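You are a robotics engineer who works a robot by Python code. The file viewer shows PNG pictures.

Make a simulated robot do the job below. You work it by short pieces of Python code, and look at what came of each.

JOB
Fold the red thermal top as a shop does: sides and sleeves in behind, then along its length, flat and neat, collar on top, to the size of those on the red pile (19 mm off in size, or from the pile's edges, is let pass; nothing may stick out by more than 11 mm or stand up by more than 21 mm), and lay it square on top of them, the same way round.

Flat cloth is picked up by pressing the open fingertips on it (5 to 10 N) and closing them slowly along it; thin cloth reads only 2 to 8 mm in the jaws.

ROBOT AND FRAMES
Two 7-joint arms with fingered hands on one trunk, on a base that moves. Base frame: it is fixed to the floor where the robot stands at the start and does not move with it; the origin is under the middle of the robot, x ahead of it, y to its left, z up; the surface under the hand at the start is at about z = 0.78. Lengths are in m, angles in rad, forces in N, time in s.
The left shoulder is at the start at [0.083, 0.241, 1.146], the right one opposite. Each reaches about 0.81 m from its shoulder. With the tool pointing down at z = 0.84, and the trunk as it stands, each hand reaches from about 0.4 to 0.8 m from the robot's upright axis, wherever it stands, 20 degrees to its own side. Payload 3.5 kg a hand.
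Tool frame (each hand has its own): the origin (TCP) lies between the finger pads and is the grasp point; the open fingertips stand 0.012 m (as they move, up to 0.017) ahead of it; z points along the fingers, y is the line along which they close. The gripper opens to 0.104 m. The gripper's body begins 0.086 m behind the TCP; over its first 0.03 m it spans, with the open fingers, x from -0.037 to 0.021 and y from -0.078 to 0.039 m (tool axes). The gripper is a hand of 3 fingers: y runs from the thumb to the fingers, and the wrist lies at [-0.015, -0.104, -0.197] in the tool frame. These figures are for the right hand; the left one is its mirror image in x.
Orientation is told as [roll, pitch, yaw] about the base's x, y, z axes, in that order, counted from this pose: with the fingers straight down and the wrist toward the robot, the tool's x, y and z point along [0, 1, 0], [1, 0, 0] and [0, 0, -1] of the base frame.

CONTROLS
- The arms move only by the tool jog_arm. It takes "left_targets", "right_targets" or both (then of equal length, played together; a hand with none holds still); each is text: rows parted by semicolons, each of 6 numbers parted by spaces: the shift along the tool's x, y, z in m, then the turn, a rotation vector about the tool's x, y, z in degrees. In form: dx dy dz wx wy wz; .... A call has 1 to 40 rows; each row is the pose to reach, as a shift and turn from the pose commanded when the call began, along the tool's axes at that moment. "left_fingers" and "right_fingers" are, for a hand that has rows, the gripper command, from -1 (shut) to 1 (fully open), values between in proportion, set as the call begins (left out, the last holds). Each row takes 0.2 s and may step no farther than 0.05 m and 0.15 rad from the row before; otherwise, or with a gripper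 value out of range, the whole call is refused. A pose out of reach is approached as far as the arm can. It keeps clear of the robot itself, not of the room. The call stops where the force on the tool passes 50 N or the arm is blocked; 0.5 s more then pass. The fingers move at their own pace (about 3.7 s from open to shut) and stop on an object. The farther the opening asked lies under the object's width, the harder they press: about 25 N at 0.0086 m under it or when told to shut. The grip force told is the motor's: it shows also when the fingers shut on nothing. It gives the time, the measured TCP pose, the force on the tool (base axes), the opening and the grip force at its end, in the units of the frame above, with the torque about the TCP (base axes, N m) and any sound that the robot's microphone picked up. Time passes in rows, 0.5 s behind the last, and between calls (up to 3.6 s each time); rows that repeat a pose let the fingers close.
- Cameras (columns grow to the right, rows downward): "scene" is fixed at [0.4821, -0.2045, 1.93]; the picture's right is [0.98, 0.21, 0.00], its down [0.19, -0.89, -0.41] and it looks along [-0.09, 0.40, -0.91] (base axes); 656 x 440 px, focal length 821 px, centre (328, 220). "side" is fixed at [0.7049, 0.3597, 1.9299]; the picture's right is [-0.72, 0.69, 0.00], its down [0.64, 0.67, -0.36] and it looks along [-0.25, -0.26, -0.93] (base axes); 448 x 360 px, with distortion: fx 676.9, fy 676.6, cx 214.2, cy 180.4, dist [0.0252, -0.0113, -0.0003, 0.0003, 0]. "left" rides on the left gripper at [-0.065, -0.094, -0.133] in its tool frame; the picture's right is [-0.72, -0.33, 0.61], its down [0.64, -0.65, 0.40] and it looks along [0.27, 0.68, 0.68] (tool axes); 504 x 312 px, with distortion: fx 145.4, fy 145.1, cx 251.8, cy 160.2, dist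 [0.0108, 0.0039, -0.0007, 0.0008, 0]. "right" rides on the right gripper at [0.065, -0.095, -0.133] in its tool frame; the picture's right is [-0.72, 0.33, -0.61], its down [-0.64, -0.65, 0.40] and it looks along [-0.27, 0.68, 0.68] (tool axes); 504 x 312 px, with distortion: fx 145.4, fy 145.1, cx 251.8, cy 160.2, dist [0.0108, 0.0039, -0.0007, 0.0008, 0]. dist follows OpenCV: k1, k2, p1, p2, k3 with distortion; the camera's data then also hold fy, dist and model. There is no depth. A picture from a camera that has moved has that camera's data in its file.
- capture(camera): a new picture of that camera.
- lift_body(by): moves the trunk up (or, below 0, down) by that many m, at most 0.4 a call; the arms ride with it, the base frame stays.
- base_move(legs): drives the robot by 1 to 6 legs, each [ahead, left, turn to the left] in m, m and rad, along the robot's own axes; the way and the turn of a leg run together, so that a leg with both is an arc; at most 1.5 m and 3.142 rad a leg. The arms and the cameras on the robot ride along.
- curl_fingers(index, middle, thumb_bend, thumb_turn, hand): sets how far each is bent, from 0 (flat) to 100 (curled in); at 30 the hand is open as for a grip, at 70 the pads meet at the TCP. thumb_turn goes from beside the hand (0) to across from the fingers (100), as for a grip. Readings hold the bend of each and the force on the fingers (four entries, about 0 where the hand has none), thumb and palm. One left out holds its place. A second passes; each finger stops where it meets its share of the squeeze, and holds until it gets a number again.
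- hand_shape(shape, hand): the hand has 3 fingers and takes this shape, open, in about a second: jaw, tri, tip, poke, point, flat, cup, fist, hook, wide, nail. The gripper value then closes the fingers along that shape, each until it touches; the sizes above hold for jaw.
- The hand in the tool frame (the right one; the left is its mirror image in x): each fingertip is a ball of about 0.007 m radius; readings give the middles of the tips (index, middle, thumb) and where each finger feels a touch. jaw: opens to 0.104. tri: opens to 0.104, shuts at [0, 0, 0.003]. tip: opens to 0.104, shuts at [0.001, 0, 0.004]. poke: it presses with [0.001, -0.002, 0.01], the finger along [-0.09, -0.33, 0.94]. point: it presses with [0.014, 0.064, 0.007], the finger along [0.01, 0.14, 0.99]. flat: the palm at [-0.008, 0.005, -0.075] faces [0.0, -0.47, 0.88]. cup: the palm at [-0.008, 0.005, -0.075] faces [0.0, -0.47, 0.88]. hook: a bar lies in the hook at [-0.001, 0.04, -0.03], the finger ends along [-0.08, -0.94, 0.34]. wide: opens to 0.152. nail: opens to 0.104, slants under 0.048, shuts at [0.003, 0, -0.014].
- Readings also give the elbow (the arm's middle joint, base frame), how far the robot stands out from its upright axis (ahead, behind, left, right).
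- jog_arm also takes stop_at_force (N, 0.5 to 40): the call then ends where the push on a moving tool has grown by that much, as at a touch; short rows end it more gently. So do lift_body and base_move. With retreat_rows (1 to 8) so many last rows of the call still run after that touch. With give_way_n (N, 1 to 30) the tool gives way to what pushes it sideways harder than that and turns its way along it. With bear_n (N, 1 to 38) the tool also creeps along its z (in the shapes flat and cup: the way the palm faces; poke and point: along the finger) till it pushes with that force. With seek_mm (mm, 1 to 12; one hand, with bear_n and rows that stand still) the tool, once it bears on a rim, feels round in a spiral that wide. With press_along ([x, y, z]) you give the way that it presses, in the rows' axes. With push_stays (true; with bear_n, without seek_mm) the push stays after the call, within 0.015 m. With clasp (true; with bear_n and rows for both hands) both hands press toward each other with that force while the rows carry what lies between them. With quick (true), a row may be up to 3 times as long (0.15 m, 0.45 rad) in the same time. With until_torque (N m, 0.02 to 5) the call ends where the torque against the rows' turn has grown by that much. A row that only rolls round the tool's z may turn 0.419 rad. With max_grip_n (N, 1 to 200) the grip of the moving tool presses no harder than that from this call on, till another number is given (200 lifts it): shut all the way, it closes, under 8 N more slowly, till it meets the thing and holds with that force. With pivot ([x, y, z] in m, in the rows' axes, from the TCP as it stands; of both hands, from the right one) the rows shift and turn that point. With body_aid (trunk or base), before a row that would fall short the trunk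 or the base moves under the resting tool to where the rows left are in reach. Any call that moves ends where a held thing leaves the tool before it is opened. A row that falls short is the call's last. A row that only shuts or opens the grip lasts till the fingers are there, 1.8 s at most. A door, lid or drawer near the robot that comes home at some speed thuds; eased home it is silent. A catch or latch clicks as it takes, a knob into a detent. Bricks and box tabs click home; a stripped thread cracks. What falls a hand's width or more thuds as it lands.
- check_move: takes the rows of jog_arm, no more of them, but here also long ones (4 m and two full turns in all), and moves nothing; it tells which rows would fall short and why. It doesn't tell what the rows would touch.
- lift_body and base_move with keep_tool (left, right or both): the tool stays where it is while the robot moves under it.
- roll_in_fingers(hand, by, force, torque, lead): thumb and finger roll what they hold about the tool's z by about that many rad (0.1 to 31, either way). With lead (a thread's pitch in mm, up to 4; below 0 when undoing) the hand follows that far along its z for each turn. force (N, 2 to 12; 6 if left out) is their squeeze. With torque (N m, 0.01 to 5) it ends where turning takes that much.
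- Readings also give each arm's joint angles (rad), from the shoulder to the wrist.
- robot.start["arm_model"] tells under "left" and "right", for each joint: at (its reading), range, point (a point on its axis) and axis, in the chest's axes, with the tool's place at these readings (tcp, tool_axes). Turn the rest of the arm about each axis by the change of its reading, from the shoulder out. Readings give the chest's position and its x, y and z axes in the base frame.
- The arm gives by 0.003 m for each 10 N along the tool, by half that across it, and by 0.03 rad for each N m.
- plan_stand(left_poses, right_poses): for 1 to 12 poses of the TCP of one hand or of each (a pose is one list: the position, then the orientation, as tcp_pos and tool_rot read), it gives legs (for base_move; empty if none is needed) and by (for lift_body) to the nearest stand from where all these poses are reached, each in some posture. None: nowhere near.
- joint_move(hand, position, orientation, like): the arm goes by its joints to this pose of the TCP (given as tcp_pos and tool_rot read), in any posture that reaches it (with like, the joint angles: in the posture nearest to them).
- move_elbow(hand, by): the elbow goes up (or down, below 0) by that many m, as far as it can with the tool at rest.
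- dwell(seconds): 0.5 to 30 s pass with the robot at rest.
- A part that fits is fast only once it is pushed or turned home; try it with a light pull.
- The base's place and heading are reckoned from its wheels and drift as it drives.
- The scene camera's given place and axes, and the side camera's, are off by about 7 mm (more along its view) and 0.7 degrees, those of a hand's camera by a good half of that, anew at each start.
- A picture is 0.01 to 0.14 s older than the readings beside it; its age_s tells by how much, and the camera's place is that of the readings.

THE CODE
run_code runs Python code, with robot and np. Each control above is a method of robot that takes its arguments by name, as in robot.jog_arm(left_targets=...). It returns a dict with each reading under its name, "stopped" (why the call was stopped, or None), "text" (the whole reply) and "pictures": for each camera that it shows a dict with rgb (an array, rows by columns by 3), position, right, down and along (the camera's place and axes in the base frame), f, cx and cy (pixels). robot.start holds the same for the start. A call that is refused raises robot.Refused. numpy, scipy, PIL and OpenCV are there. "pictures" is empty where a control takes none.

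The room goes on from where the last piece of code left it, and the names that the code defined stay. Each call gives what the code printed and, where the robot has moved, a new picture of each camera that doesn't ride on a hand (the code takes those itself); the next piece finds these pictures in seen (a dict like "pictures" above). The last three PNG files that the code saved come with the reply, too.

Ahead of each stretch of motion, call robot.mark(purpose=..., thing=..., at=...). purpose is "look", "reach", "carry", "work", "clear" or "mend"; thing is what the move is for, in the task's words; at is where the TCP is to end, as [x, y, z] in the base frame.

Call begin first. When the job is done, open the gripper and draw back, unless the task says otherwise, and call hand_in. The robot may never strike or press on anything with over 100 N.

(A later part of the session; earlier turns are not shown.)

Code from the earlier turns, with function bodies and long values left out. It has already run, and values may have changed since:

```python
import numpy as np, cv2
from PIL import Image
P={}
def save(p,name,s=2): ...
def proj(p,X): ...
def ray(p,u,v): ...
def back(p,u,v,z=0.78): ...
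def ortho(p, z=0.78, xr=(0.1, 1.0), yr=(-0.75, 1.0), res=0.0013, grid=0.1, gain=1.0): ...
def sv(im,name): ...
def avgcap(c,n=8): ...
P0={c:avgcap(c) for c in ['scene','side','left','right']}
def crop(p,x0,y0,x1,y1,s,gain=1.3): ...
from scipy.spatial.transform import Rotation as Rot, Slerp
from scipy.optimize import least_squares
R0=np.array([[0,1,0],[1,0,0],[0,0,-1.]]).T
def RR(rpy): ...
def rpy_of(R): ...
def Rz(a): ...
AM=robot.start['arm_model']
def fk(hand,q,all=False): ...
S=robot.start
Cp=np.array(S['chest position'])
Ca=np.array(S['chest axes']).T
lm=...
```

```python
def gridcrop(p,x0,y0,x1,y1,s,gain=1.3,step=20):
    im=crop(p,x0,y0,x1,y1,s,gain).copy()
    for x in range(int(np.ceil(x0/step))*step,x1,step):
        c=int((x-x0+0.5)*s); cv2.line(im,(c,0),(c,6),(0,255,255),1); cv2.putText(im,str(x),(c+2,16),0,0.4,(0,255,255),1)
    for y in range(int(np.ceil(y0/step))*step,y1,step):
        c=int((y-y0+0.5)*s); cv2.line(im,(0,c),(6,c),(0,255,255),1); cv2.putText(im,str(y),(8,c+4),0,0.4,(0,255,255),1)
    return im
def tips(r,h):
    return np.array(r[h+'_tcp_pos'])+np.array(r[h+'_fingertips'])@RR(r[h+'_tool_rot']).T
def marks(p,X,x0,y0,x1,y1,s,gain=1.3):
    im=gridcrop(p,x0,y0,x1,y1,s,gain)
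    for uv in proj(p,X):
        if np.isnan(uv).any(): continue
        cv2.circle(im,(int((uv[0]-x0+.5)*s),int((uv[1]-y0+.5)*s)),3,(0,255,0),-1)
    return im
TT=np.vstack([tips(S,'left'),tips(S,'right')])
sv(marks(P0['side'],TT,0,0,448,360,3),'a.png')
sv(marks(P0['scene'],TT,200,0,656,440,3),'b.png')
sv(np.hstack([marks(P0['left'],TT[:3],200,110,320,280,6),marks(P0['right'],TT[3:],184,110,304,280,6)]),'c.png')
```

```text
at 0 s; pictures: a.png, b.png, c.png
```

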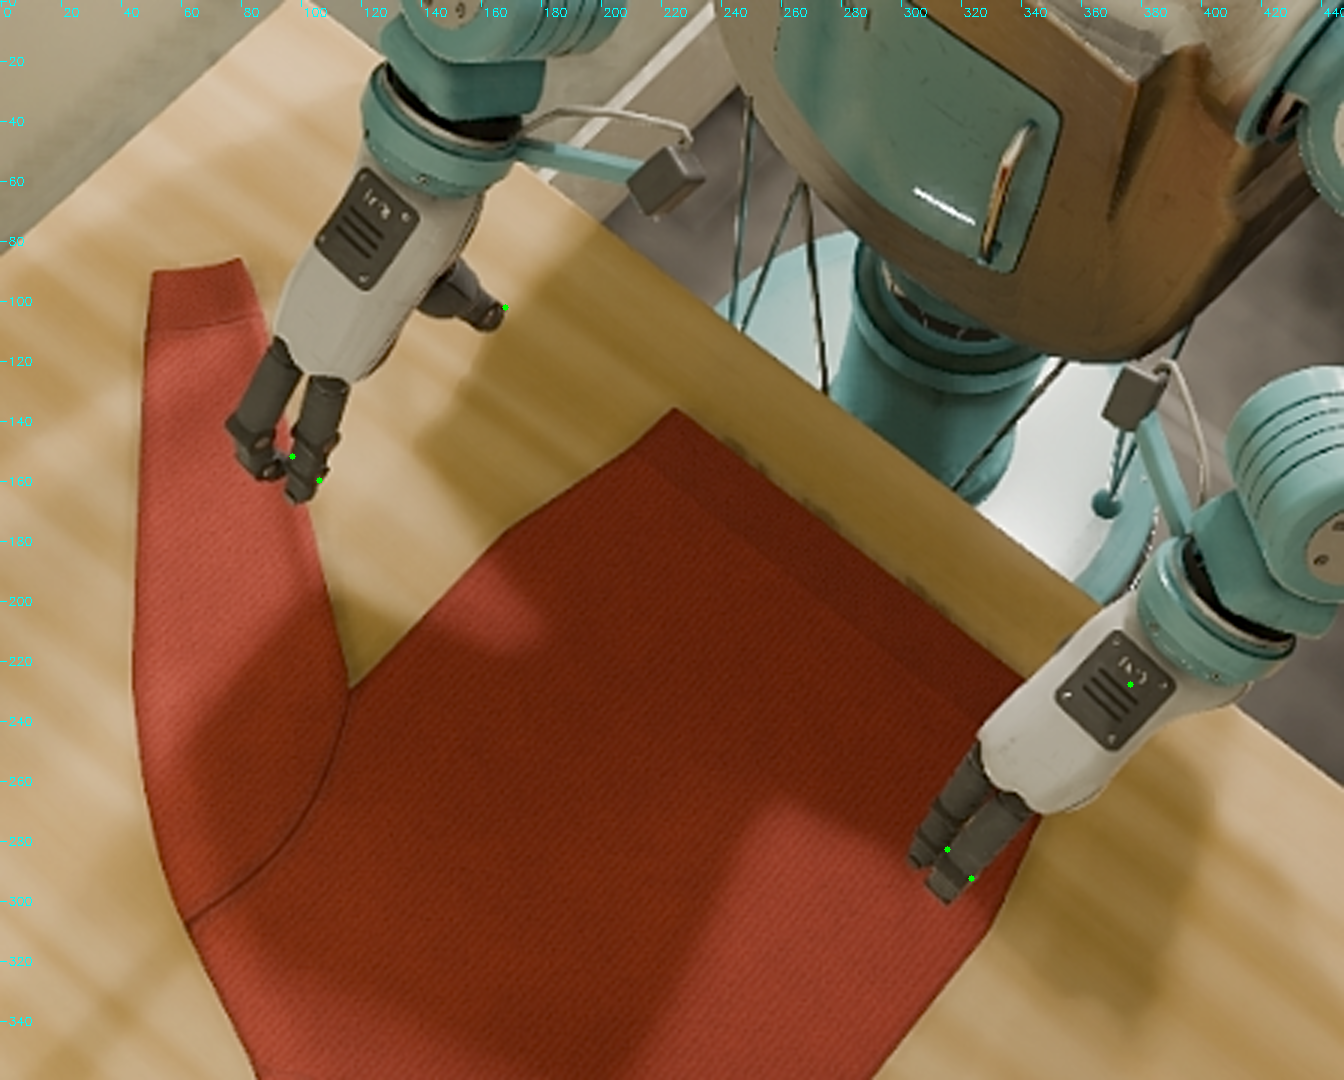

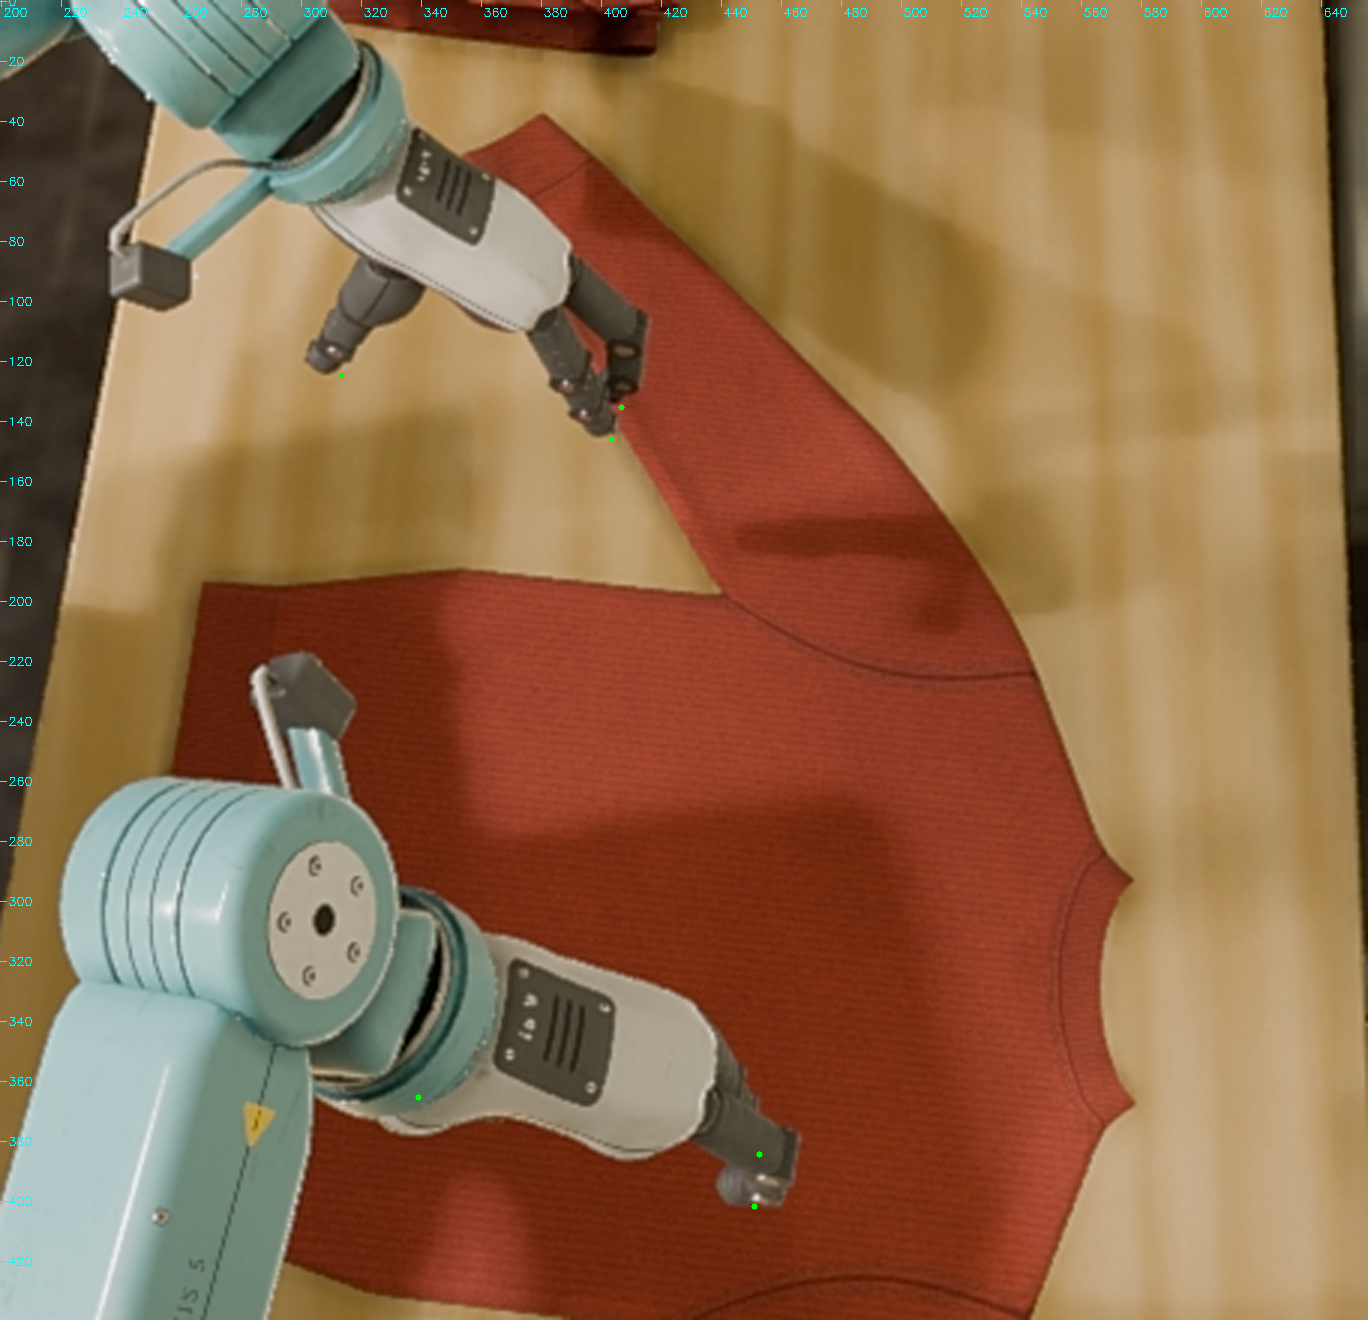

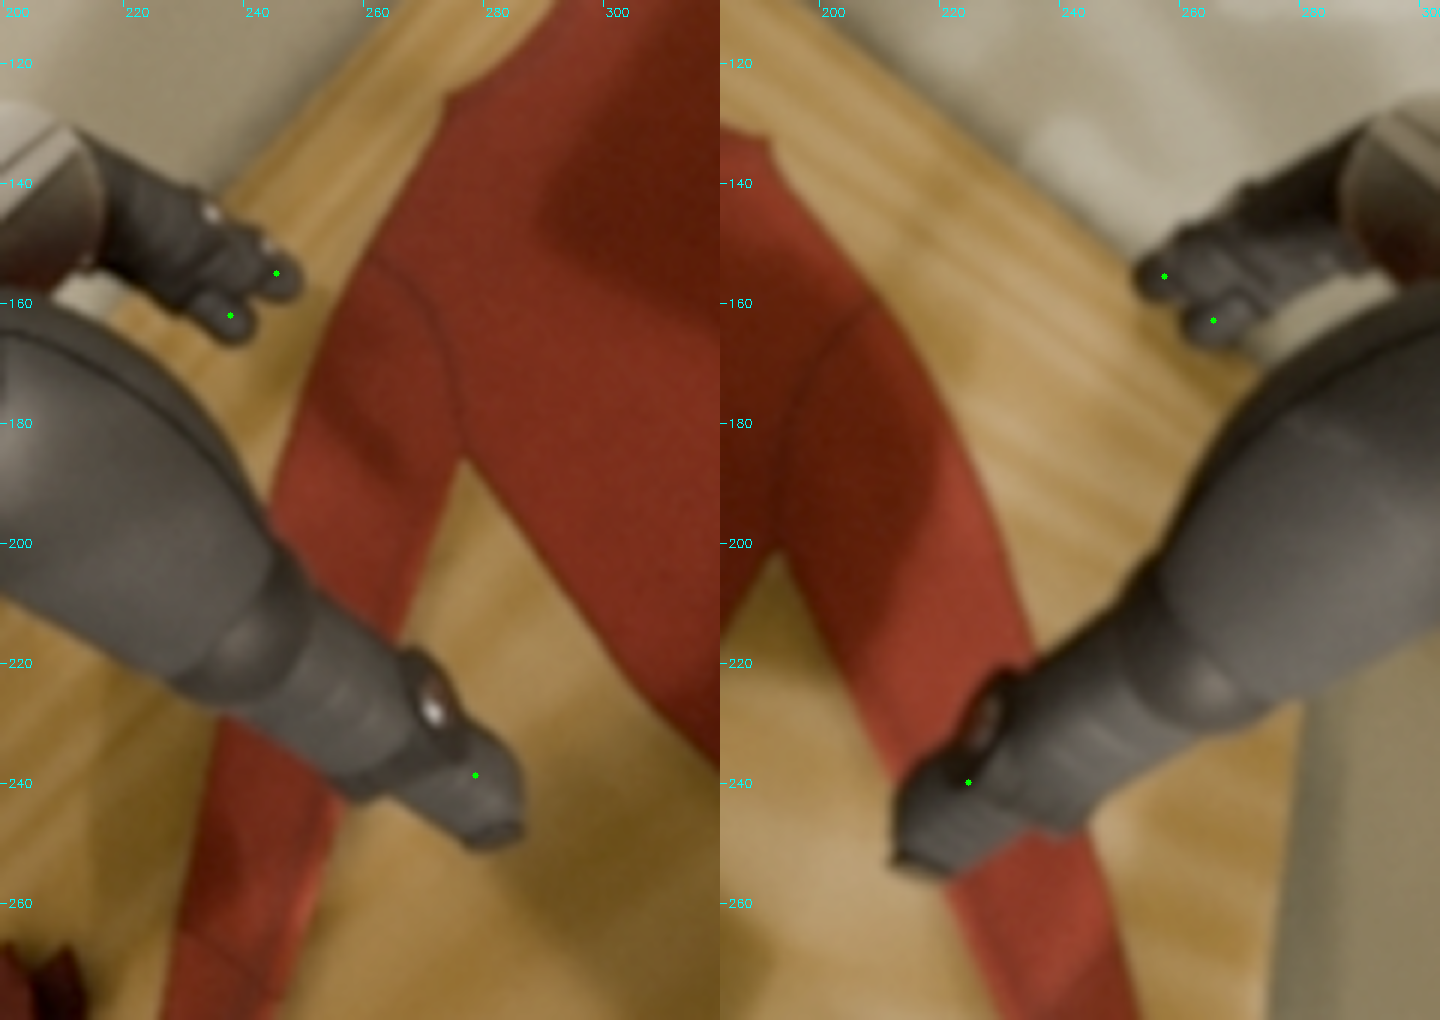

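```python
from scipy.spatial import cKDTree
from scipy import ndimage as ndi
def redness(rgb):
    f=cv2.GaussianBlur(rgb.astype(np.float32),(0,0),0.6)+1
    return f[...,1]/f[...,0], f
def edgepts(p,thr=None):
    g,f=redness(p['rgb'])
    red=(g<0.47)&(f[...,0]>35)
    wood=(g>0.6)&(g<0.88)&(f[...,2]/f[...,0]<0.72)&(f[...,0]>70)
    # edges on the green channel between red and wood
    m=(g<0.55).astype(np.uint8)
    cs,_=cv2.findContours(m,cv2.RETR_LIST,cv2.CHAIN_APPROX_NONE)
    gs=cv2.GaussianBlur(m.astype(np.float32),(0,0),2); gy,gx=np.gradient(gs)
    G=p['rgb'][...,1].astype(np.float32); out=[]
    H,W=g.shape
    for c in cs:
        if len(c)<60: continue
        for (x,y) in c[:,0]:
            if x<6 or y<6 or x>W-7 or y>H-7: continue
            n=-np.array([gx[y,x],gy[y,x]]); L=np.linalg.norm(n)
            if L<0.1: continue
            n/=L; a=np.round([x,y]+4*n).astype(int); b=np.round([x,y]-3*n).astype(int)
            if not(wood[a[1],a[0]] and red[b[1],b[0]]): continue
            t=np.arange(-3,4.01,0.25); pr=ndi.map_coordinates(G,[y+t*n[1],x+t*n[0]],order=1)
            lo=pr[:4].mean(); hi=pr[-6:-2].mean(); mid=(lo+hi)/2
            i=np.argmax(pr>mid)
            if i==0: continue
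            tt=t[i-1]+0.25*(mid-pr[i-1])/(pr[i]-pr[i-1]); out.append([x+tt*n[0],y+tt*n[1]])
    return np.array(out)
def rays(p,uv):
    K=np.array([[p['f'],0,p['cx']],[0,p.get('fy',p['f']),p['cy']],[0,0,1.]])
    ab=cv2.undistortPoints(np.asarray(uv,float).reshape(-1,1,2),K,np.array(p.get('dist',np.zeros(5)),float))[:,0]
    return ab[:,:1]*p['right']+ab[:,1:]*p['down']+p['along']
def backs(p,uv,z):
    d=rays(p,uv); return p['position']+d*((z-p['position'][2])/d[:,2:])
def adj(p,c):
    # c: shift (3) and turn (3) in the camera's own axes
    A=np.stack([p['right'],p['down'],p['along']],1); q=dict(p)
    q['position']=p['position']+A@c[:3]; B=A@Rot.from_rotvec(c[3:6]).as_matrix()
    q['right'],q['down'],q['along']=B.T; return q
cams=['scene','side','left','right']
E={c:edgepts(P0[c]) for c in cams}
for c in cams:
    X=backs(P0[c],E[c],0.782); E[c]=E[c][(X[:,1]<0.67)&(X[:,1]>-0.35)&(X[:,0]>0.255)&(X[:,0]<0.8)]; print(c,len(E[c]))
TL,TR=tips(S,'left'),tips(S,'right')
tipobs=[('scene',TL[2],(307,119)),('scene',TL[0],(399.7,139.7)),('scene',TL[1],(404.5,128.5)),('scene',TR[1],(444.5,394.5)),
        ('side',TR[2],(162,104.5)),('side',TR[0],(99.5,162.5)),('side',TR[1],(89.5,155)),
        ('left',TL[0],(245.7,155.7)),('left',TL[1],(237.7,163)),('right',TR[0],(257,155.7)),('right',TR[1],(265,163.5))]
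def normals(X):
    t=cKDTree(X); _,ii=t.query(X,7); N=[];ok=[]
    for i in ii:
        w,v=np.linalg.eigh(np.cov(X[i].T)); N.append(v[:,0]); ok.append(w[0]<0.06*w[1])
    return np.array(N),np.array(ok),t
x=np.zeros(25)
pairs=[('side','scene'),('left','scene'),('right','scene'),('left','side'),('right','side')]
for it in range(8):
    Xs={c:backs(adj(P0[c],x[6*i:6*i+6]),E[c],0.782+x[24])[:,:2] for i,c in enumerate(cams)}
    M=[]
    for a,b in pairs:
        N,ok,t=normals(Xs[b]); d,j=t.query(Xs[a]); k=(d<(0.02 if it<2 else 0.008 if it<4 else 0.004))&ok[j]; M.append((a,b,np.where(k)[0],j[k],N[j[k]]))
    def res(x):
        Q={c:adj(P0[c],x[6*i:6*i+6]) for i,c in enumerate(cams)}
        Xs={c:backs(Q[c],E[c],0.782+x[24])[:,:2] for c in cams}
        r=[((Xs[a][i]-Xs[b][j])*N).sum(1)/(0.004 if a=='side' else 0.008) for a,b,i,j,N in M]
        r+=[(proj(Q[c],X)-uv)/(1.2 if c in('scene','side') else 1.0) for c,X,uv in tipobs]
        for i,c in enumerate(cams):
            s=1 if i<2 else 0.55
            r+=[x[6*i:6*i+3]/(np.array([.004,.004,.007])*s),x[6*i+3:6*i+6]/(0.008*s)]
        r.append([x[24]/0.005]); return np.concatenate(r)
    x=least_squares(res,x,loss='soft_l1').x
print(x[:24].reshape(4,6).round(4),x[24])
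CAL={c:x[6*i:6*i+6].copy() for i,c in enumerate(cams)}
Q0={c:adj(P0[c],CAL[c]) for c in cams}
for c,X,uv in tipobs: print(c,(proj(Q0[c],X)-uv).round(1))
Xs={c:backs(Q0[c],E[c],0.782+x[24])[:,:2] for c in cams}
for a,b,i,j,N in M: print(a,b,len(i),np.std(((Xs[a][i]-Xs[b][j])*N).sum(1)).round(4))
im=np.zeros((800,1400,3),np.uint8)
for c,col in zip(cams,[(255,0,0),(0,255,0),(80,120,255),(255,255,0)]):
    for X in Xs[c]: cv2.circle(im,(int((0.7-X[1])/0.00075),int((0.82-X[0])/0.00075)),1,col,-1)
sv(im,'a.png')
```

```text
scene 797
side 676
left 753
right 548
[[ 0.0026  0.0042  0.003  -0.0027  0.0032  0.0036]
 [ 0.0013 -0.0028 -0.0031 -0.0001  0.0088  0.0025]
 [ 0.0003 -0.0004 -0.0032  0.0029  0.0027 -0.0044]
 [ 0.0009  0.0004  0.0029  0.0029  0.0061 -0.0046]] 3.629188392844606e-05
scene [ 1.1 -0.3]
scene [-1.1  0.1]
scene [-2.5  0.6]
scene [2.4 0.8]
side [-1.  -0.3]
side [-0.3 -0.6]
side [ 0.6 -1.1]
left [-0.6  0.2]
left [-0.1 -0.4]
right [-0.8  0. ]
right [-0.5 -0.3]
side scene 185 0.0003
left scene 384 0.0009
right scene 293 0.0005
left side 434 0.0007
right side 275 0.0008
at 0 s; pictures: a.png
```

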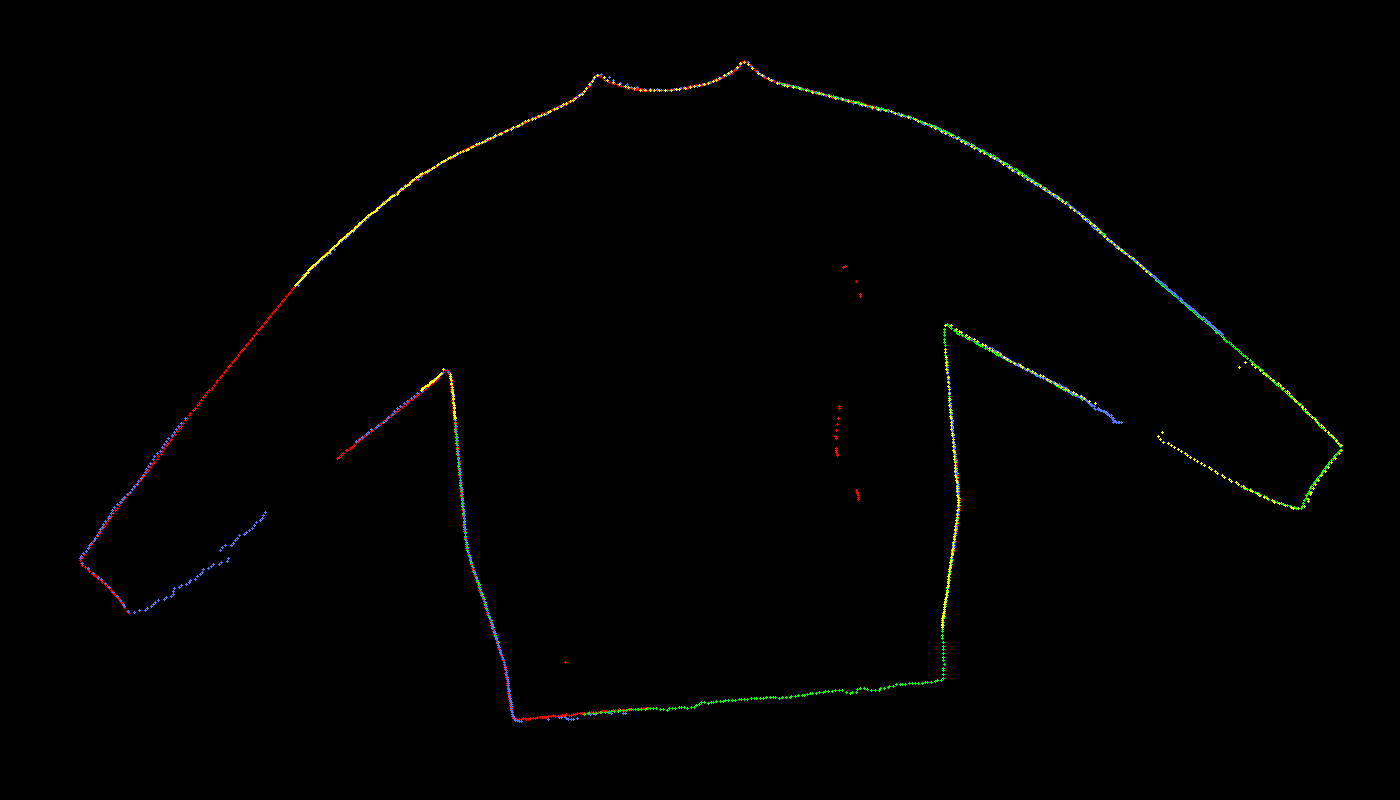

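```python
GO=np.array([0.295,0.153]); GT=0.091
def G2W(u,v,z=0.78): return np.array([GO[0]+u*np.cos(GT)-v*np.sin(GT),GO[1]+u*np.sin(GT)+v*np.cos(GT),z])
def W2G(X):
    X=np.asarray(X,float); d=X[...,:2]-GO; return np.stack([d[...,0]*np.cos(GT)+d[...,1]*np.sin(GT),-d[...,0]*np.sin(GT)+d[...,1]*np.cos(GT)],-1)
for k,X in dict(colL=(0.765,0.251),colR=(0.774,0.141),hemL=(0.28,0.3145),hemR=(0.31,-0.008),pitL=(0.5425,0.364),pitR=(0.577,-0.0095),cLo=(0.4,0.64),cLi=(0.361,0.6025),cRo=(0.484,-0.3065),cRi=(0.438,-0.2765),shL=back(Q0['scene'],544,224)[:2],shR=back(Q0['scene'],543,438.3)[:2]).items(): print(k,W2G(X).round(3))
OUT=W2G(np.vstack(list(Xs.values())))
def rows_of(p0,Rc,poses):
    out=[]
    for p,R in poses:
        d=Rc.T@(np.asarray(p)-p0); w=np.degrees(Rot.from_matrix(Rc.T@R).as_rotvec())
        out.append(' '.join(f'{a:.5f}' for a in d)+' '+' '.join(f'{a:.3f}' for a in w))
    return '; '.join(out)
cur=S
def pose(h,r=None):
    r=r or cur; return np.array(r[h+'_tcp_pos']),RR(r[h+'_tool_rot'])
def chk(L=None,R=None):
    kw={}
    if L: kw['left_targets']=rows_of(*pose('left'),L)
    if R: kw['right_targets']=rows_of(*pose('right'),R)
    try: return robot.check_move(**kw)['text']
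    except robot.Refused as e: return 'REFUSED '+str(e)
D=np.radians
def T(x,y,z,yaw=0,pitch=0,roll=0): return (np.array([x,y,z]),RR([D(roll),D(pitch),D(yaw)]))
for d in [0.31,0.36,0.40]:
    print('=== d',d)
    print('side fold L:',chk(L=[T(d+0.39,0.16,0.9,-80),T(d+0.39,0.16,0.79,-80),T(d+0.39,0.04,0.79,-80)],R=[T(d+0.03,0.0,0.9,80),T(d+0.03,0.15,0.79,80),T(d+0.03,0.04,0.79,80)]))
    print('side fold L swapped:',chk(R=[T(d+0.39,0.0,0.9,80),T(d+0.39,0.16,0.79,80),T(d+0.39,0.04,0.79,80)],L=[T(d+0.03,0.2,0.9,-80),T(d+0.03,0.15,0.79,-80),T(d+0.03,0.04,0.79,-80)]))
    print('length:',chk(L=[T(d+0.44,0.09,0.79,-35),T(d+0.24,0.09,1.0,-35),T(d+0.03,0.09,0.8,-35)],R=[T(d+0.44,-0.09,0.79,35),T(d+0.24,-0.09,1.0,35),T(d+0.03,-0.09,0.8,35)]))
```

```text
colL [0.477 0.055]
colR [ 0.476 -0.055]
hemL [-0.     0.162]
hemR [ 0.    -0.162]
pitL [0.266 0.188]
pitR [ 0.266 -0.187]
cLo [0.149 0.475]
cLi [0.107 0.442]
cRo [ 0.146 -0.475]
cRi [ 0.103 -0.441]
shL [0.426 0.162]
shR [ 0.429 -0.16 ]
=== d 0.31
side fold L: left hand would fall short: row 1, 2, 3 (row 1: the arm is stretched; short by 0.028 m and 0.105 rad; the last pose is in reach with the trunk moved by -0.2 m; with body_aid the robot looks for a place from which the rows are in reach)
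left fingertips at the last pose, as now bent (base frame): [[0.704, -0.018, 0.787], [0.721, -0.016, 0.786], [0.69, 0.098, 0.788]]
right fingertips at the last pose, as now bent (base frame): [[0.344, 0.098, 0.787], [0.361, 0.096, 0.786], [0.33, -0.018, 0.788]]
side fold L swapped: right hand would fall short: row 1, 2, 3 (row 1: the arm is stretched; short by 0.04 m and 0.192 rad; the last pose is in reach with the trunk moved by -0.15 m; with body_aid the robot looks for a place from which the rows are in reach)
left fingertips at the last pose, as now bent (base frame): [[0.344, -0.018, 0.787], [0.361, -0.016, 0.786], [0.33, 0.098, 0.788]]
right fingertips at the last pose, as now bent (base frame): [[0.704, 0.098, 0.787], [0.721, 0.097, 0.786], [0.69, -0.018, 0.788]]
length: left hand would fall short: row 1 (row 1: the arm is stretched; short by 0.034 m and 0.052 rad; another posture of the arm reaches the last pose; with body_aid the robot looks for a place from which the rows are in reach)
right hand would fall short: row 1 (row 1: the arm is stretched; short by 0.041 m and 0.07 rad; another posture of the arm reaches the last pose; with body_aid the robot looks for a place from which the rows are in reach)
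left fingertips at the last pose, as now bent (base frame): [[0.384, 0.052, 0.797], [0.395, 0.065, 0.796], [0.292, 0.123, 0.798]]
right fingertips at the last pose, as now bent (base frame): [[0.384, -0.052, 0.797], [0.395, -0.065, 0.796], [0.292, -0.124, 0.798]]
=== d 0.36
side fold L: left hand would fall short: row 1, 2, 3 (row 1: the arm is stretched; short by 0.068 m and 0.244 rad; no clear posture reaches the last pose from here; it does with the base 0.1 m ahead and 0.0 to the left and the trunk moved by -0.15; with body_aid the robot looks for a place from which the rows are in reach)
left fingertips at the last pose, as now bent (base frame): [[0.754, -0.018, 0.787], [0.771, -0.016, 0.786], [0.74, 0.098, 0.788]]
right fingertips at the last pose, as now bent (base frame): [[0.394, 0.098, 0.787], [0.411, 0.096, 0.786], [0.38, -0.018, 0.788]]
side fold L swapped: right hand would fall short: row 1, 2, 3 (row 1: the arm is stretched; short by 0.08 m and 0.349 rad; no clear posture reaches the last pose from here; it does with the base 0.1 m ahead and 0.0 to the left and the trunk moved by -0.15; with body_aid the robot looks for a place from which the rows are in reach)
left fingertips at the last pose, as now bent (base frame): [[0.394, -0.018, 0.787], [0.411, -0.016, 0.786], [0.38, 0.098, 0.788]]
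right fingertips at the last pose, as now bent (base frame): [[0.754, 0.099, 0.787], [0.771, 0.097, 0.786], [0.74, -0.018, 0.788]]
length: left hand would fall short: row 1, 2 (row 1: the arm is stretched; short by 0.084 m and 0.105 rad; another posture of the arm reaches the last pose; with body_aid the robot looks for a place from which the rows are in reach)
right hand would fall short: row 1, 2 (row 1: the arm is stretched; short by 0.097 m and 0.122 rad; another posture of the arm reaches the last pose; with body_aid the robot looks for a place from which the rows are in reach)
left fingertips at the last pose, as now bent (base frame): [[0.434, 0.052, 0.797], [0.445, 0.065, 0.796], [0.342, 0.124, 0.798]]
right fingertips at the last pose, as now bent (base frame): [[0.434, -0.052, 0.797], [0.445, -0.065, 0.796], [0.342, -0.124, 0.798]]
=== d 0.4
side fold L: left hand would fall short: row 1, 2, 3 (row 1: the arm is stretched; short by 0.103 m and 0.332 rad; no clear posture reaches the last pose from here; it does with the base 0.2 m ahead and 0.0 to the left; with body_aid the robot looks for a place from which the rows are in reach)
left fingertips at the last pose, as now bent (base frame): [[0.794, -0.018, 0.787], [0.811, -0.016, 0.786], [0.78, 0.098, 0.788]]
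right fingertips at the last pose, as now bent (base frame): [[0.434, 0.098, 0.787], [0.451, 0.096, 0.786], [0.42, -0.018, 0.788]]
side fold L swapped: right hand would fall short: row 1, 2, 3 (row 1: the arm is stretched; short by 0.115 m and 0.454 rad; no clear posture reaches the last pose from here; it does with the base 0.2 m ahead and 0.0 to the left and the trunk moved by -0.15; with body_aid the robot looks for a place from which the rows are in reach)
left fingertips at the last pose, as now bent (base frame): [[0.434, -0.018, 0.787], [0.451, -0.016, 0.786], [0.42, 0.098, 0.788]]
right fingertips at the last pose, as now bent (base frame): [[0.794, 0.099, 0.787], [0.811, 0.097, 0.786], [0.78, -0.018, 0.788]]
length: left hand would fall short: row 1, 2 (row 1: the arm is stretched; short by 0.124 m and 0.14 rad; another posture of the arm reaches the last pose; with body_aid the robot looks for a place from which the rows are in reach)
right hand would fall short: row 1, 2 (row 1: the arm is stretched; short by 0.141 m and 0.192 rad; another posture of the arm reaches the last pose; with body_aid the robot looks for a place from which the rows are in reach)
left fingertips at the last pose, as now bent (base frame): [[0.474, 0.052, 0.797], [0.485, 0.065, 0.796], [0.382, 0.124, 0.798]]
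right fingertips at the last pose, as now bent (base frame): [[0.474, -0.052, 0.797], [0.485, -0.065, 0.796], [0.382, -0.124, 0.798]]
at 0 s; pictures: scene, side
```

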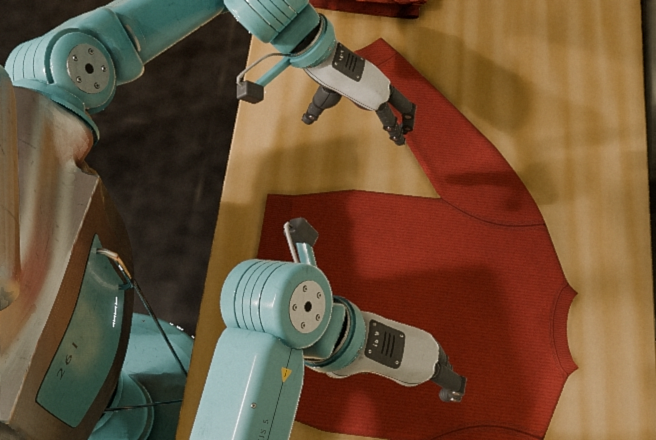

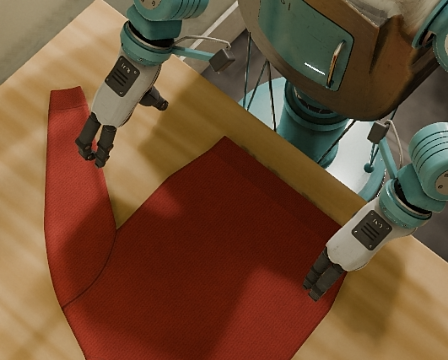

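```python
def tri(obs):
    A=np.zeros((3,3));b=np.zeros(3)
    for p,uv in obs:
        d=ray(p,*uv); M=np.eye(3)-np.outer(d,d); A+=M; b+=M@p['position']
    X=np.linalg.solve(A,b); return X.round(4),[ (proj(p,X)-uv).round(1) for p,uv in obs]
print(tri([(Q0['scene'],(98,249.5)),(Q0['side'],(343,41))]))
print(tri([(Q0['scene'],(128,279)),(Q0['side'],(329,85))]))
sv(gridcrop(P0['scene'],0,100,260,440,3.5,1.6),'a.png')
sv(gridcrop(P0['side'],200,0,448,220,4,1.6),'b.png')
for uv in [(250,40),(215,240),(178,430)]: print(W2G(back(Q0['scene'],*uv)).round(3))
for uv in [(640,10),(655,330)]: print(W2G(back(Q0['scene'],*uv)).round(3))
print(W2G(back(Q0['side'],100,0)).round(3),W2G(back(Q0['side'],0,85)).round(3))
def pl(u,v,z,yaw,pitch=0): return list(G2W(u,v,z))+[0,D(pitch),D(yaw)+GT]
for a in [
 dict(left_poses=[pl(.39,.16,.79,-70),pl(.39,.04,.79,-70),pl(.04,-.15,.79,-70),pl(.44,.09,.79,-30),pl(.03,.09,.8,-40),pl(.14,.44,.79,0)],right_poses=[pl(.39,-.16,.79,70),pl(.39,-.04,.79,70),pl(.04,.15,.79,70),pl(.44,-.09,.79,30),pl(.03,-.09,.8,40),pl(.14,-.44,.79,0)]),
 dict(left_poses=[pl(.39,.16,.79,-70),pl(.39,.04,.79,-70)],right_poses=[pl(.04,.15,.79,70),pl(.04,.04,.79,70)]),
 dict(right_poses=[pl(.39,.16,.79,70),pl(.39,.04,.79,70)],left_poses=[pl(.04,.15,.79,-70),pl(.04,.04,.79,-70)]),
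 dict(left_poses=[pl(.44,.09,.79,-30),pl(.03,.09,.8,-40)],right_poses=[pl(.44,-.09,.79,30),pl(.03,-.09,.8,40)]),
 ]:
    r=robot.plan_stand(**a); print(r['text'])
```

```text
(array([0.1518, 0.0865, 1.0368]), [array([1. , 0.7]), array([ 0.8, -0.5])])
(array([0.1604, 0.0933, 0.9199]), [array([1.8, 1.3]), array([ 1.5, -0.9])])
[-0.071  0.445]
[-0.067  0.077]
[-0.069 -0.207]
[0.586 0.586]
[0.587 0.013]
[-0.064 -0.548] [ 0.202 -0.556]
legs: None
by: None
legs: [[-0.075, 0.225, 0.0], [0.0, 0.0, -0.524]]
by: -0.2
legs: [[0.075, 0.0, 0.0], [0.0, 0.0, 1.047]]
by: 0.0
legs: None
by: None
at 0 s; pictures: scene, side, a.png, b.png
```

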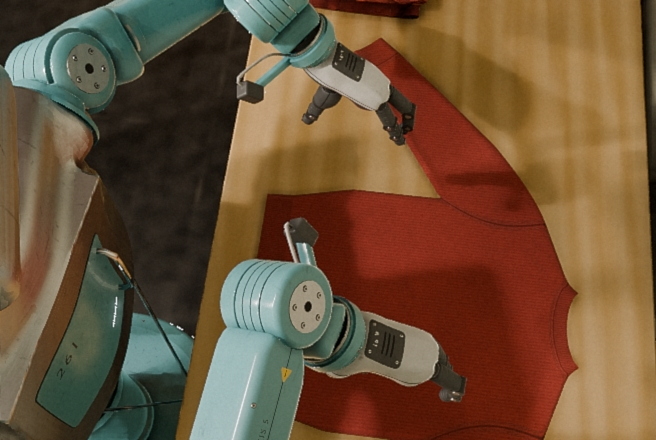

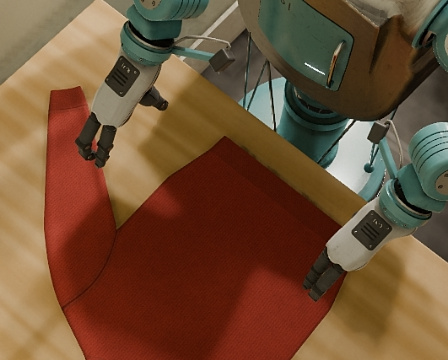

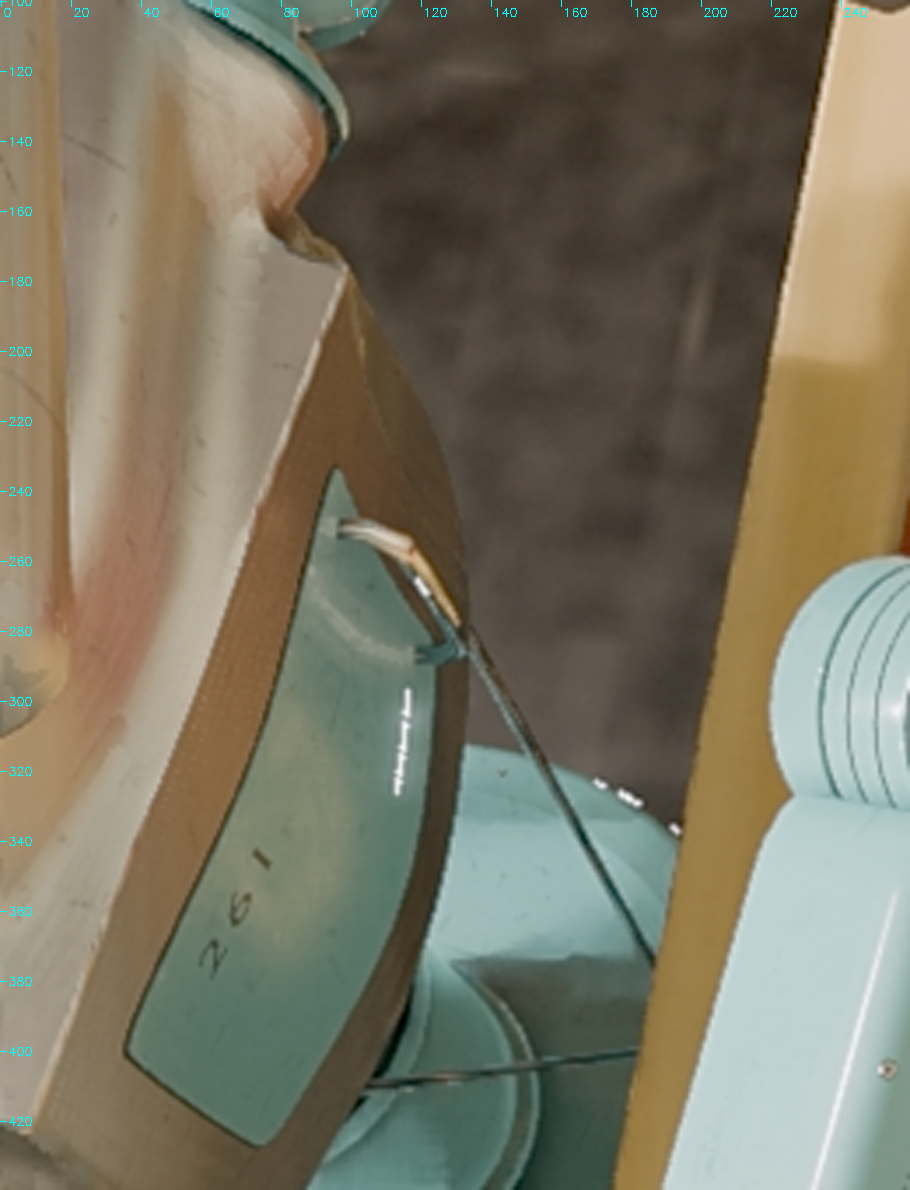

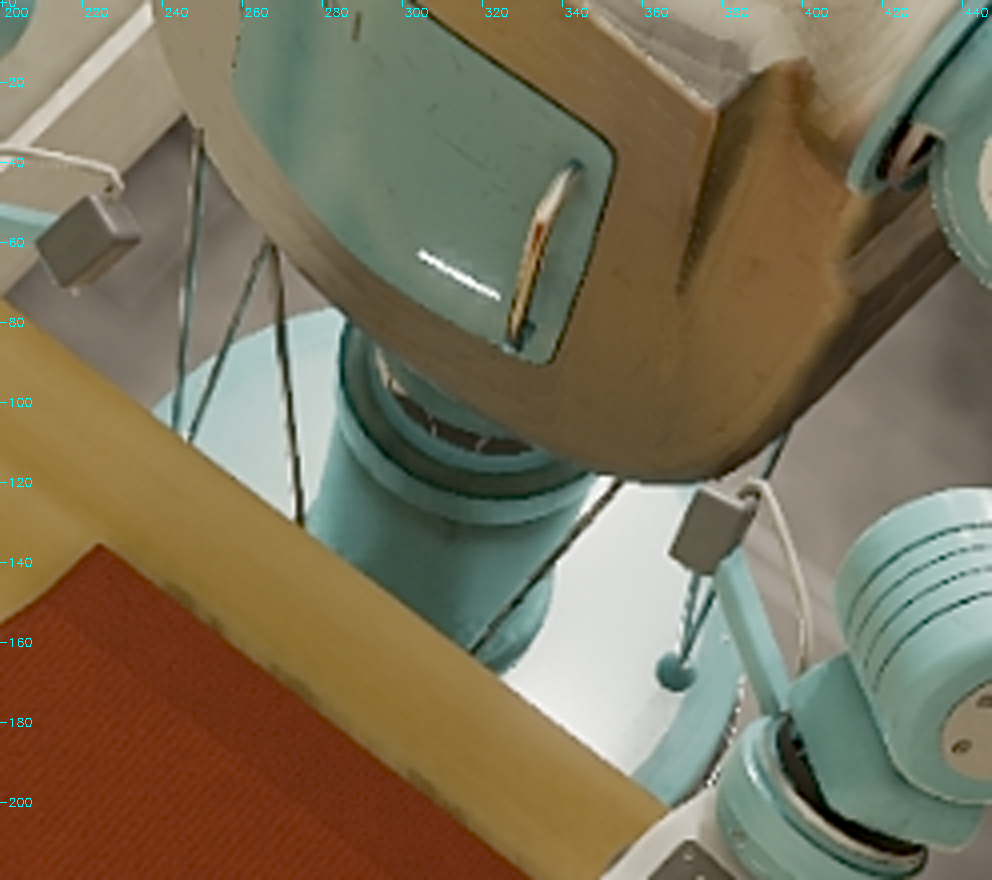

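```python
import re
def brief(t):
    return ' | '.join(re.sub(r'; with body_aid.*','',l) for l in t.split('\n') if 'fingertips' not in l) or 'ok'
for x in [0.70,0.73,0.75,0.77,0.79,0.82,0.85,0.88,0.92]:
    print(x,brief(chk(L=[T(x,0.24,0.79,0)])))
for x in [0.36,0.33,0.30,0.27]:
  for yaw in [20,45,70]:
    print('near',x,yaw,brief(chk(L=[T(0.45,0.12,0.9,-yaw),T(x,0.09,0.81,-yaw)],R=[T(0.45,-0.12,0.9,yaw),T(x,-0.09,0.81,yaw)])))
```

```text
0.7 every row is in reach
0.73 every row is in reach
0.75 every row is in reach
0.77 left hand would fall short: row 1 (row 1: the arm is stretched; short by 0.022 m and 0.0 rad; the last pose is in reach with the trunk moved by -0.15 m
0.79 left hand would fall short: row 1 (row 1: the arm is stretched; short by 0.043 m and 0.0 rad; the last pose is in reach with the trunk moved by -0.15 m
0.82 left hand would fall short: row 1 (row 1: the arm is stretched; short by 0.073 m and 0.0 rad; the last pose is in reach with the trunk moved by -0.15 m
0.85 left hand would fall short: row 1 (row 1: the arm is stretched; short by 0.104 m and 0.0 rad; the last pose is in reach with the trunk moved by -0.2 m
0.88 left hand would fall short: row 1 (row 1: the arm is stretched; short by 0.134 m and 0.0 rad; no clear posture reaches the last pose from here; it does with the base 0.1 m ahead and 0.0 to the left and the trunk moved by -0.15
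0.92 left hand would fall short: row 1 (row 1: the arm is stretched; short by 0.175 m and 0.0 rad; no clear posture reaches the last pose from here; it does with the base 0.2 m ahead and 0.0 to the left and the trunk moved by -0.15
near 0.36 20 every row is in reach
near 0.36 45 every row is in reach
near 0.36 70 every row is in reach
near 0.33 20 left hand would fall short: row 2 (row 2: joint 4 at its end (1 is at the shoulder); short by 0.029 m and 0.0 rad; the last pose is in reach with the trunk moved by 0.05 m | right hand would fall short: row 2 (row 2: joint 4 at its end (1 is at the shoulder); short by 0.028 m and 0.0 rad; the last pose is in reach with the trunk moved by 0.05 m
near 0.33 45 every row is in reach
near 0.33 70 every row is in reach
near 0.3 20 left hand would fall short: row 2 (row 2: joint 4 at its end (1 is at the shoulder); short by 0.086 m and 0.0 rad; the last pose is in reach with the trunk moved by 0.05 m | right hand would fall short: row 2 (row 2: joint 4 at its end (1 is at the shoulder); short by 0.086 m and 0.0 rad; the last pose is in reach with the trunk moved by 0.05 m
near 0.3 45 left hand would fall short: row 2 (row 2: joint 4 at its end (1 is at the shoulder); short by 0.053 m and 0.0 rad; the last pose is in reach with the trunk moved by 0.05 m | right hand would fall short: row 2 (row 2: joint 4 at its end (1 is at the shoulder); short by 0.052 m and 0.0 rad; the last pose is in reach with the trunk moved by 0.05 m
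near 0.3 70 every row is in reach
near 0.27 20 left hand would fall short: row 2 (row 2: joint 4 at its end (1 is at the shoulder); short by 0.123 m and 0.0 rad; the last pose is in reach with the trunk moved by 0.1 m | right hand would fall short: row 2 (row 2: joint 4 at its end (1 is at the shoulder); short by 0.123 m and 0.0 rad; the last pose is in reach with the trunk moved by 0.1 m
near 0.27 45 left hand would fall short: row 2 (row 2: joint 4 at its end (1 is at the shoulder); short by 0.093 m and 0.0 rad; the last pose is in reach with the trunk moved by 0.05 m | right hand would fall short: row 2 (row 2: joint 4 at its end (1 is at the shoulder); short by 0.093 m and 0.0 rad; the last pose is in reach with the trunk moved by 0.05 m
near 0.27 70 left hand would fall short: row 2 (row 2: joint 4 at its end (1 is at the shoulder); short by 0.031 m and 0.0 rad; the last pose is in reach with the trunk moved by 0.05 m | right hand would fall short: row 2 (row 2: joint 4 at its end (1 is at the shoulder); short by 0.031 m and 0.0 rad; the last pose is in reach with the trunk moved by 0.05 m
at 0 s; pictures: scene, side
```

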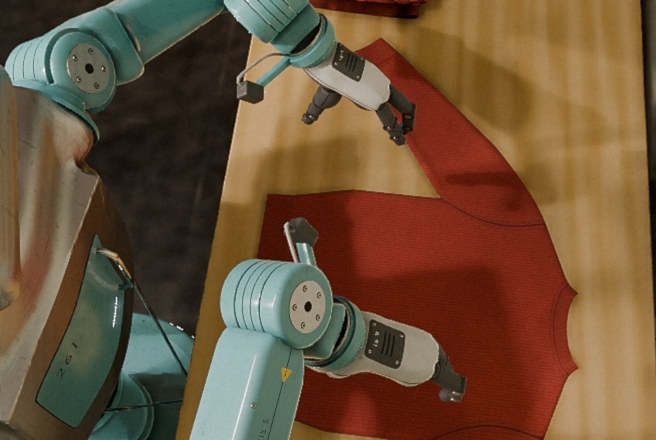

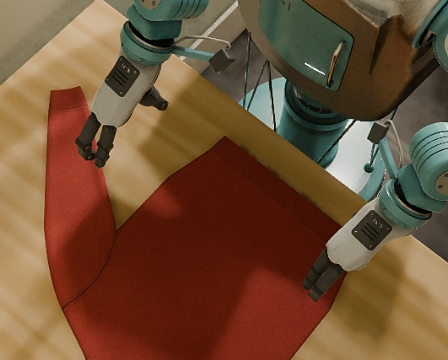

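```python
def upd(r):
    global cur; cur=r; return r
def show(r=None):
    r=r or cur
    print('t',r['time'],'stopped',r['stopped'],'base',r['robot x, y, heading'],'chest',r['chest position'])
    for h in ['left','right']:
        p=np.array(r[h+'_tcp_pos'])
        print(' ',h,p,'G',W2G(p).round(4),'rot',np.degrees(r[h+'_tool_rot']).round(1),'F',r[h+'_wrist_force'],'w',r[h+'_grip_width'],'gf',r[h+'_grip_force'],'ff',r[h+'_finger forces'])
    for k in r:
        if 'sound' in k or 'mean' in k: print(k,r[k])
tgt=G2W(-0.29,0)[:2]; b=np.array(S['robot x, y, heading'])
dth=GT-b[2]; al=(Rz(-(b[2]+dth/2))[:2,:2]@(tgt-b[:2]))
print(al,dth)
robot.mark(purpose='reach',thing='red thermal top',at=[0.39,0.48,1.03])
r=upd(robot.base_move(legs=[[float(al[0]),float(al[1]),float(dth)]])); print(r['text'])
P1={c:avgcap(c,4) for c in cams}; Q1={c:adj(P1[c],CAL[c]) for c in cams}
sv(gridcrop(Q1['left'],0,0,504,312,3),'a.png')
sv(np.vstack([ortho(Q1['left'],yr=(-0.5,1.25),xr=(0.05,0.9),gain=1.4),ortho(Q1['scene'],yr=(-0.5,1.25),xr=(0.05,0.9),gain=1.2)]),'b.png')
```

```text
[0.01152965 0.1294504 ] 0.089
time: 1.6
left_tcp_pos: [0.3846, 0.4809, 1.0324]
left_tool_rot: [0.0, 0.0, 0.089]
left_wrist_force: [0.4, -0.3, -0.6]
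left_ft_torque: [0.05, 0.02, 0.04]
left_grip_width: 0.1038
left_grip_force: 0.0
left_shape: jaw
left_bend: [30.0, 30.0, 30.0, 97.0]
left_finger forces: [0.0, 0.0, 0.0, 0.1, 0.0, 0.0]
left_fingertips: [[-0.0055, 0.0579, 0.0034], [0.0112, 0.0594, 0.0046], [-0.0002, -0.059, 0.0022]]
left_joint angles: [0.798, 1.079, -0.051, 2.443, 1.185, -1.894, 0.815]
left_elbow: [0.149, 0.652, 1.046]
right_tcp_pos: [0.5113, 0.1771, 1.1028]
right_tool_rot: [0.0, 0.002, 0.089]
right_wrist_force: [-0.4, -0.6, -0.4]
right_ft_torque: [0.1, -0.08, 0.05]
right_grip_width: 0.1035
right_grip_force: 0.1
right_shape: jaw
right_bend: [30.0, 30.0, 30.0, 97.0]
right_finger forces: [0.1, 0.0, 0.0, 0.0, 0.0, 0.1]
right_fingertips: [[0.0063, 0.0578, 0.0033], [-0.0112, 0.0589, 0.004], [0.0003, -0.0592, 0.0015]]
right_joint angles: [2.068, 0.248, -1.422, 1.724, 1.269, -1.681, 1.44]
right_elbow: [0.396, -0.122, 1.244]
trunk travel left (down, up): [-0.244, 0.511]
robot x, y, heading: [0.0048, 0.1301, 0.094]
stands out: [0.58, 0.24, 0.58, 0.34]
chest position: [0.0684, 0.137, 1.1496]
chest axes: [[0.9802, 0.0886, -0.177], [-0.0901, 0.9959, -0.0003], [0.1763, 0.0163, 0.9842]]
at 2 s; pictures: scene, side, a.png, b.png
```

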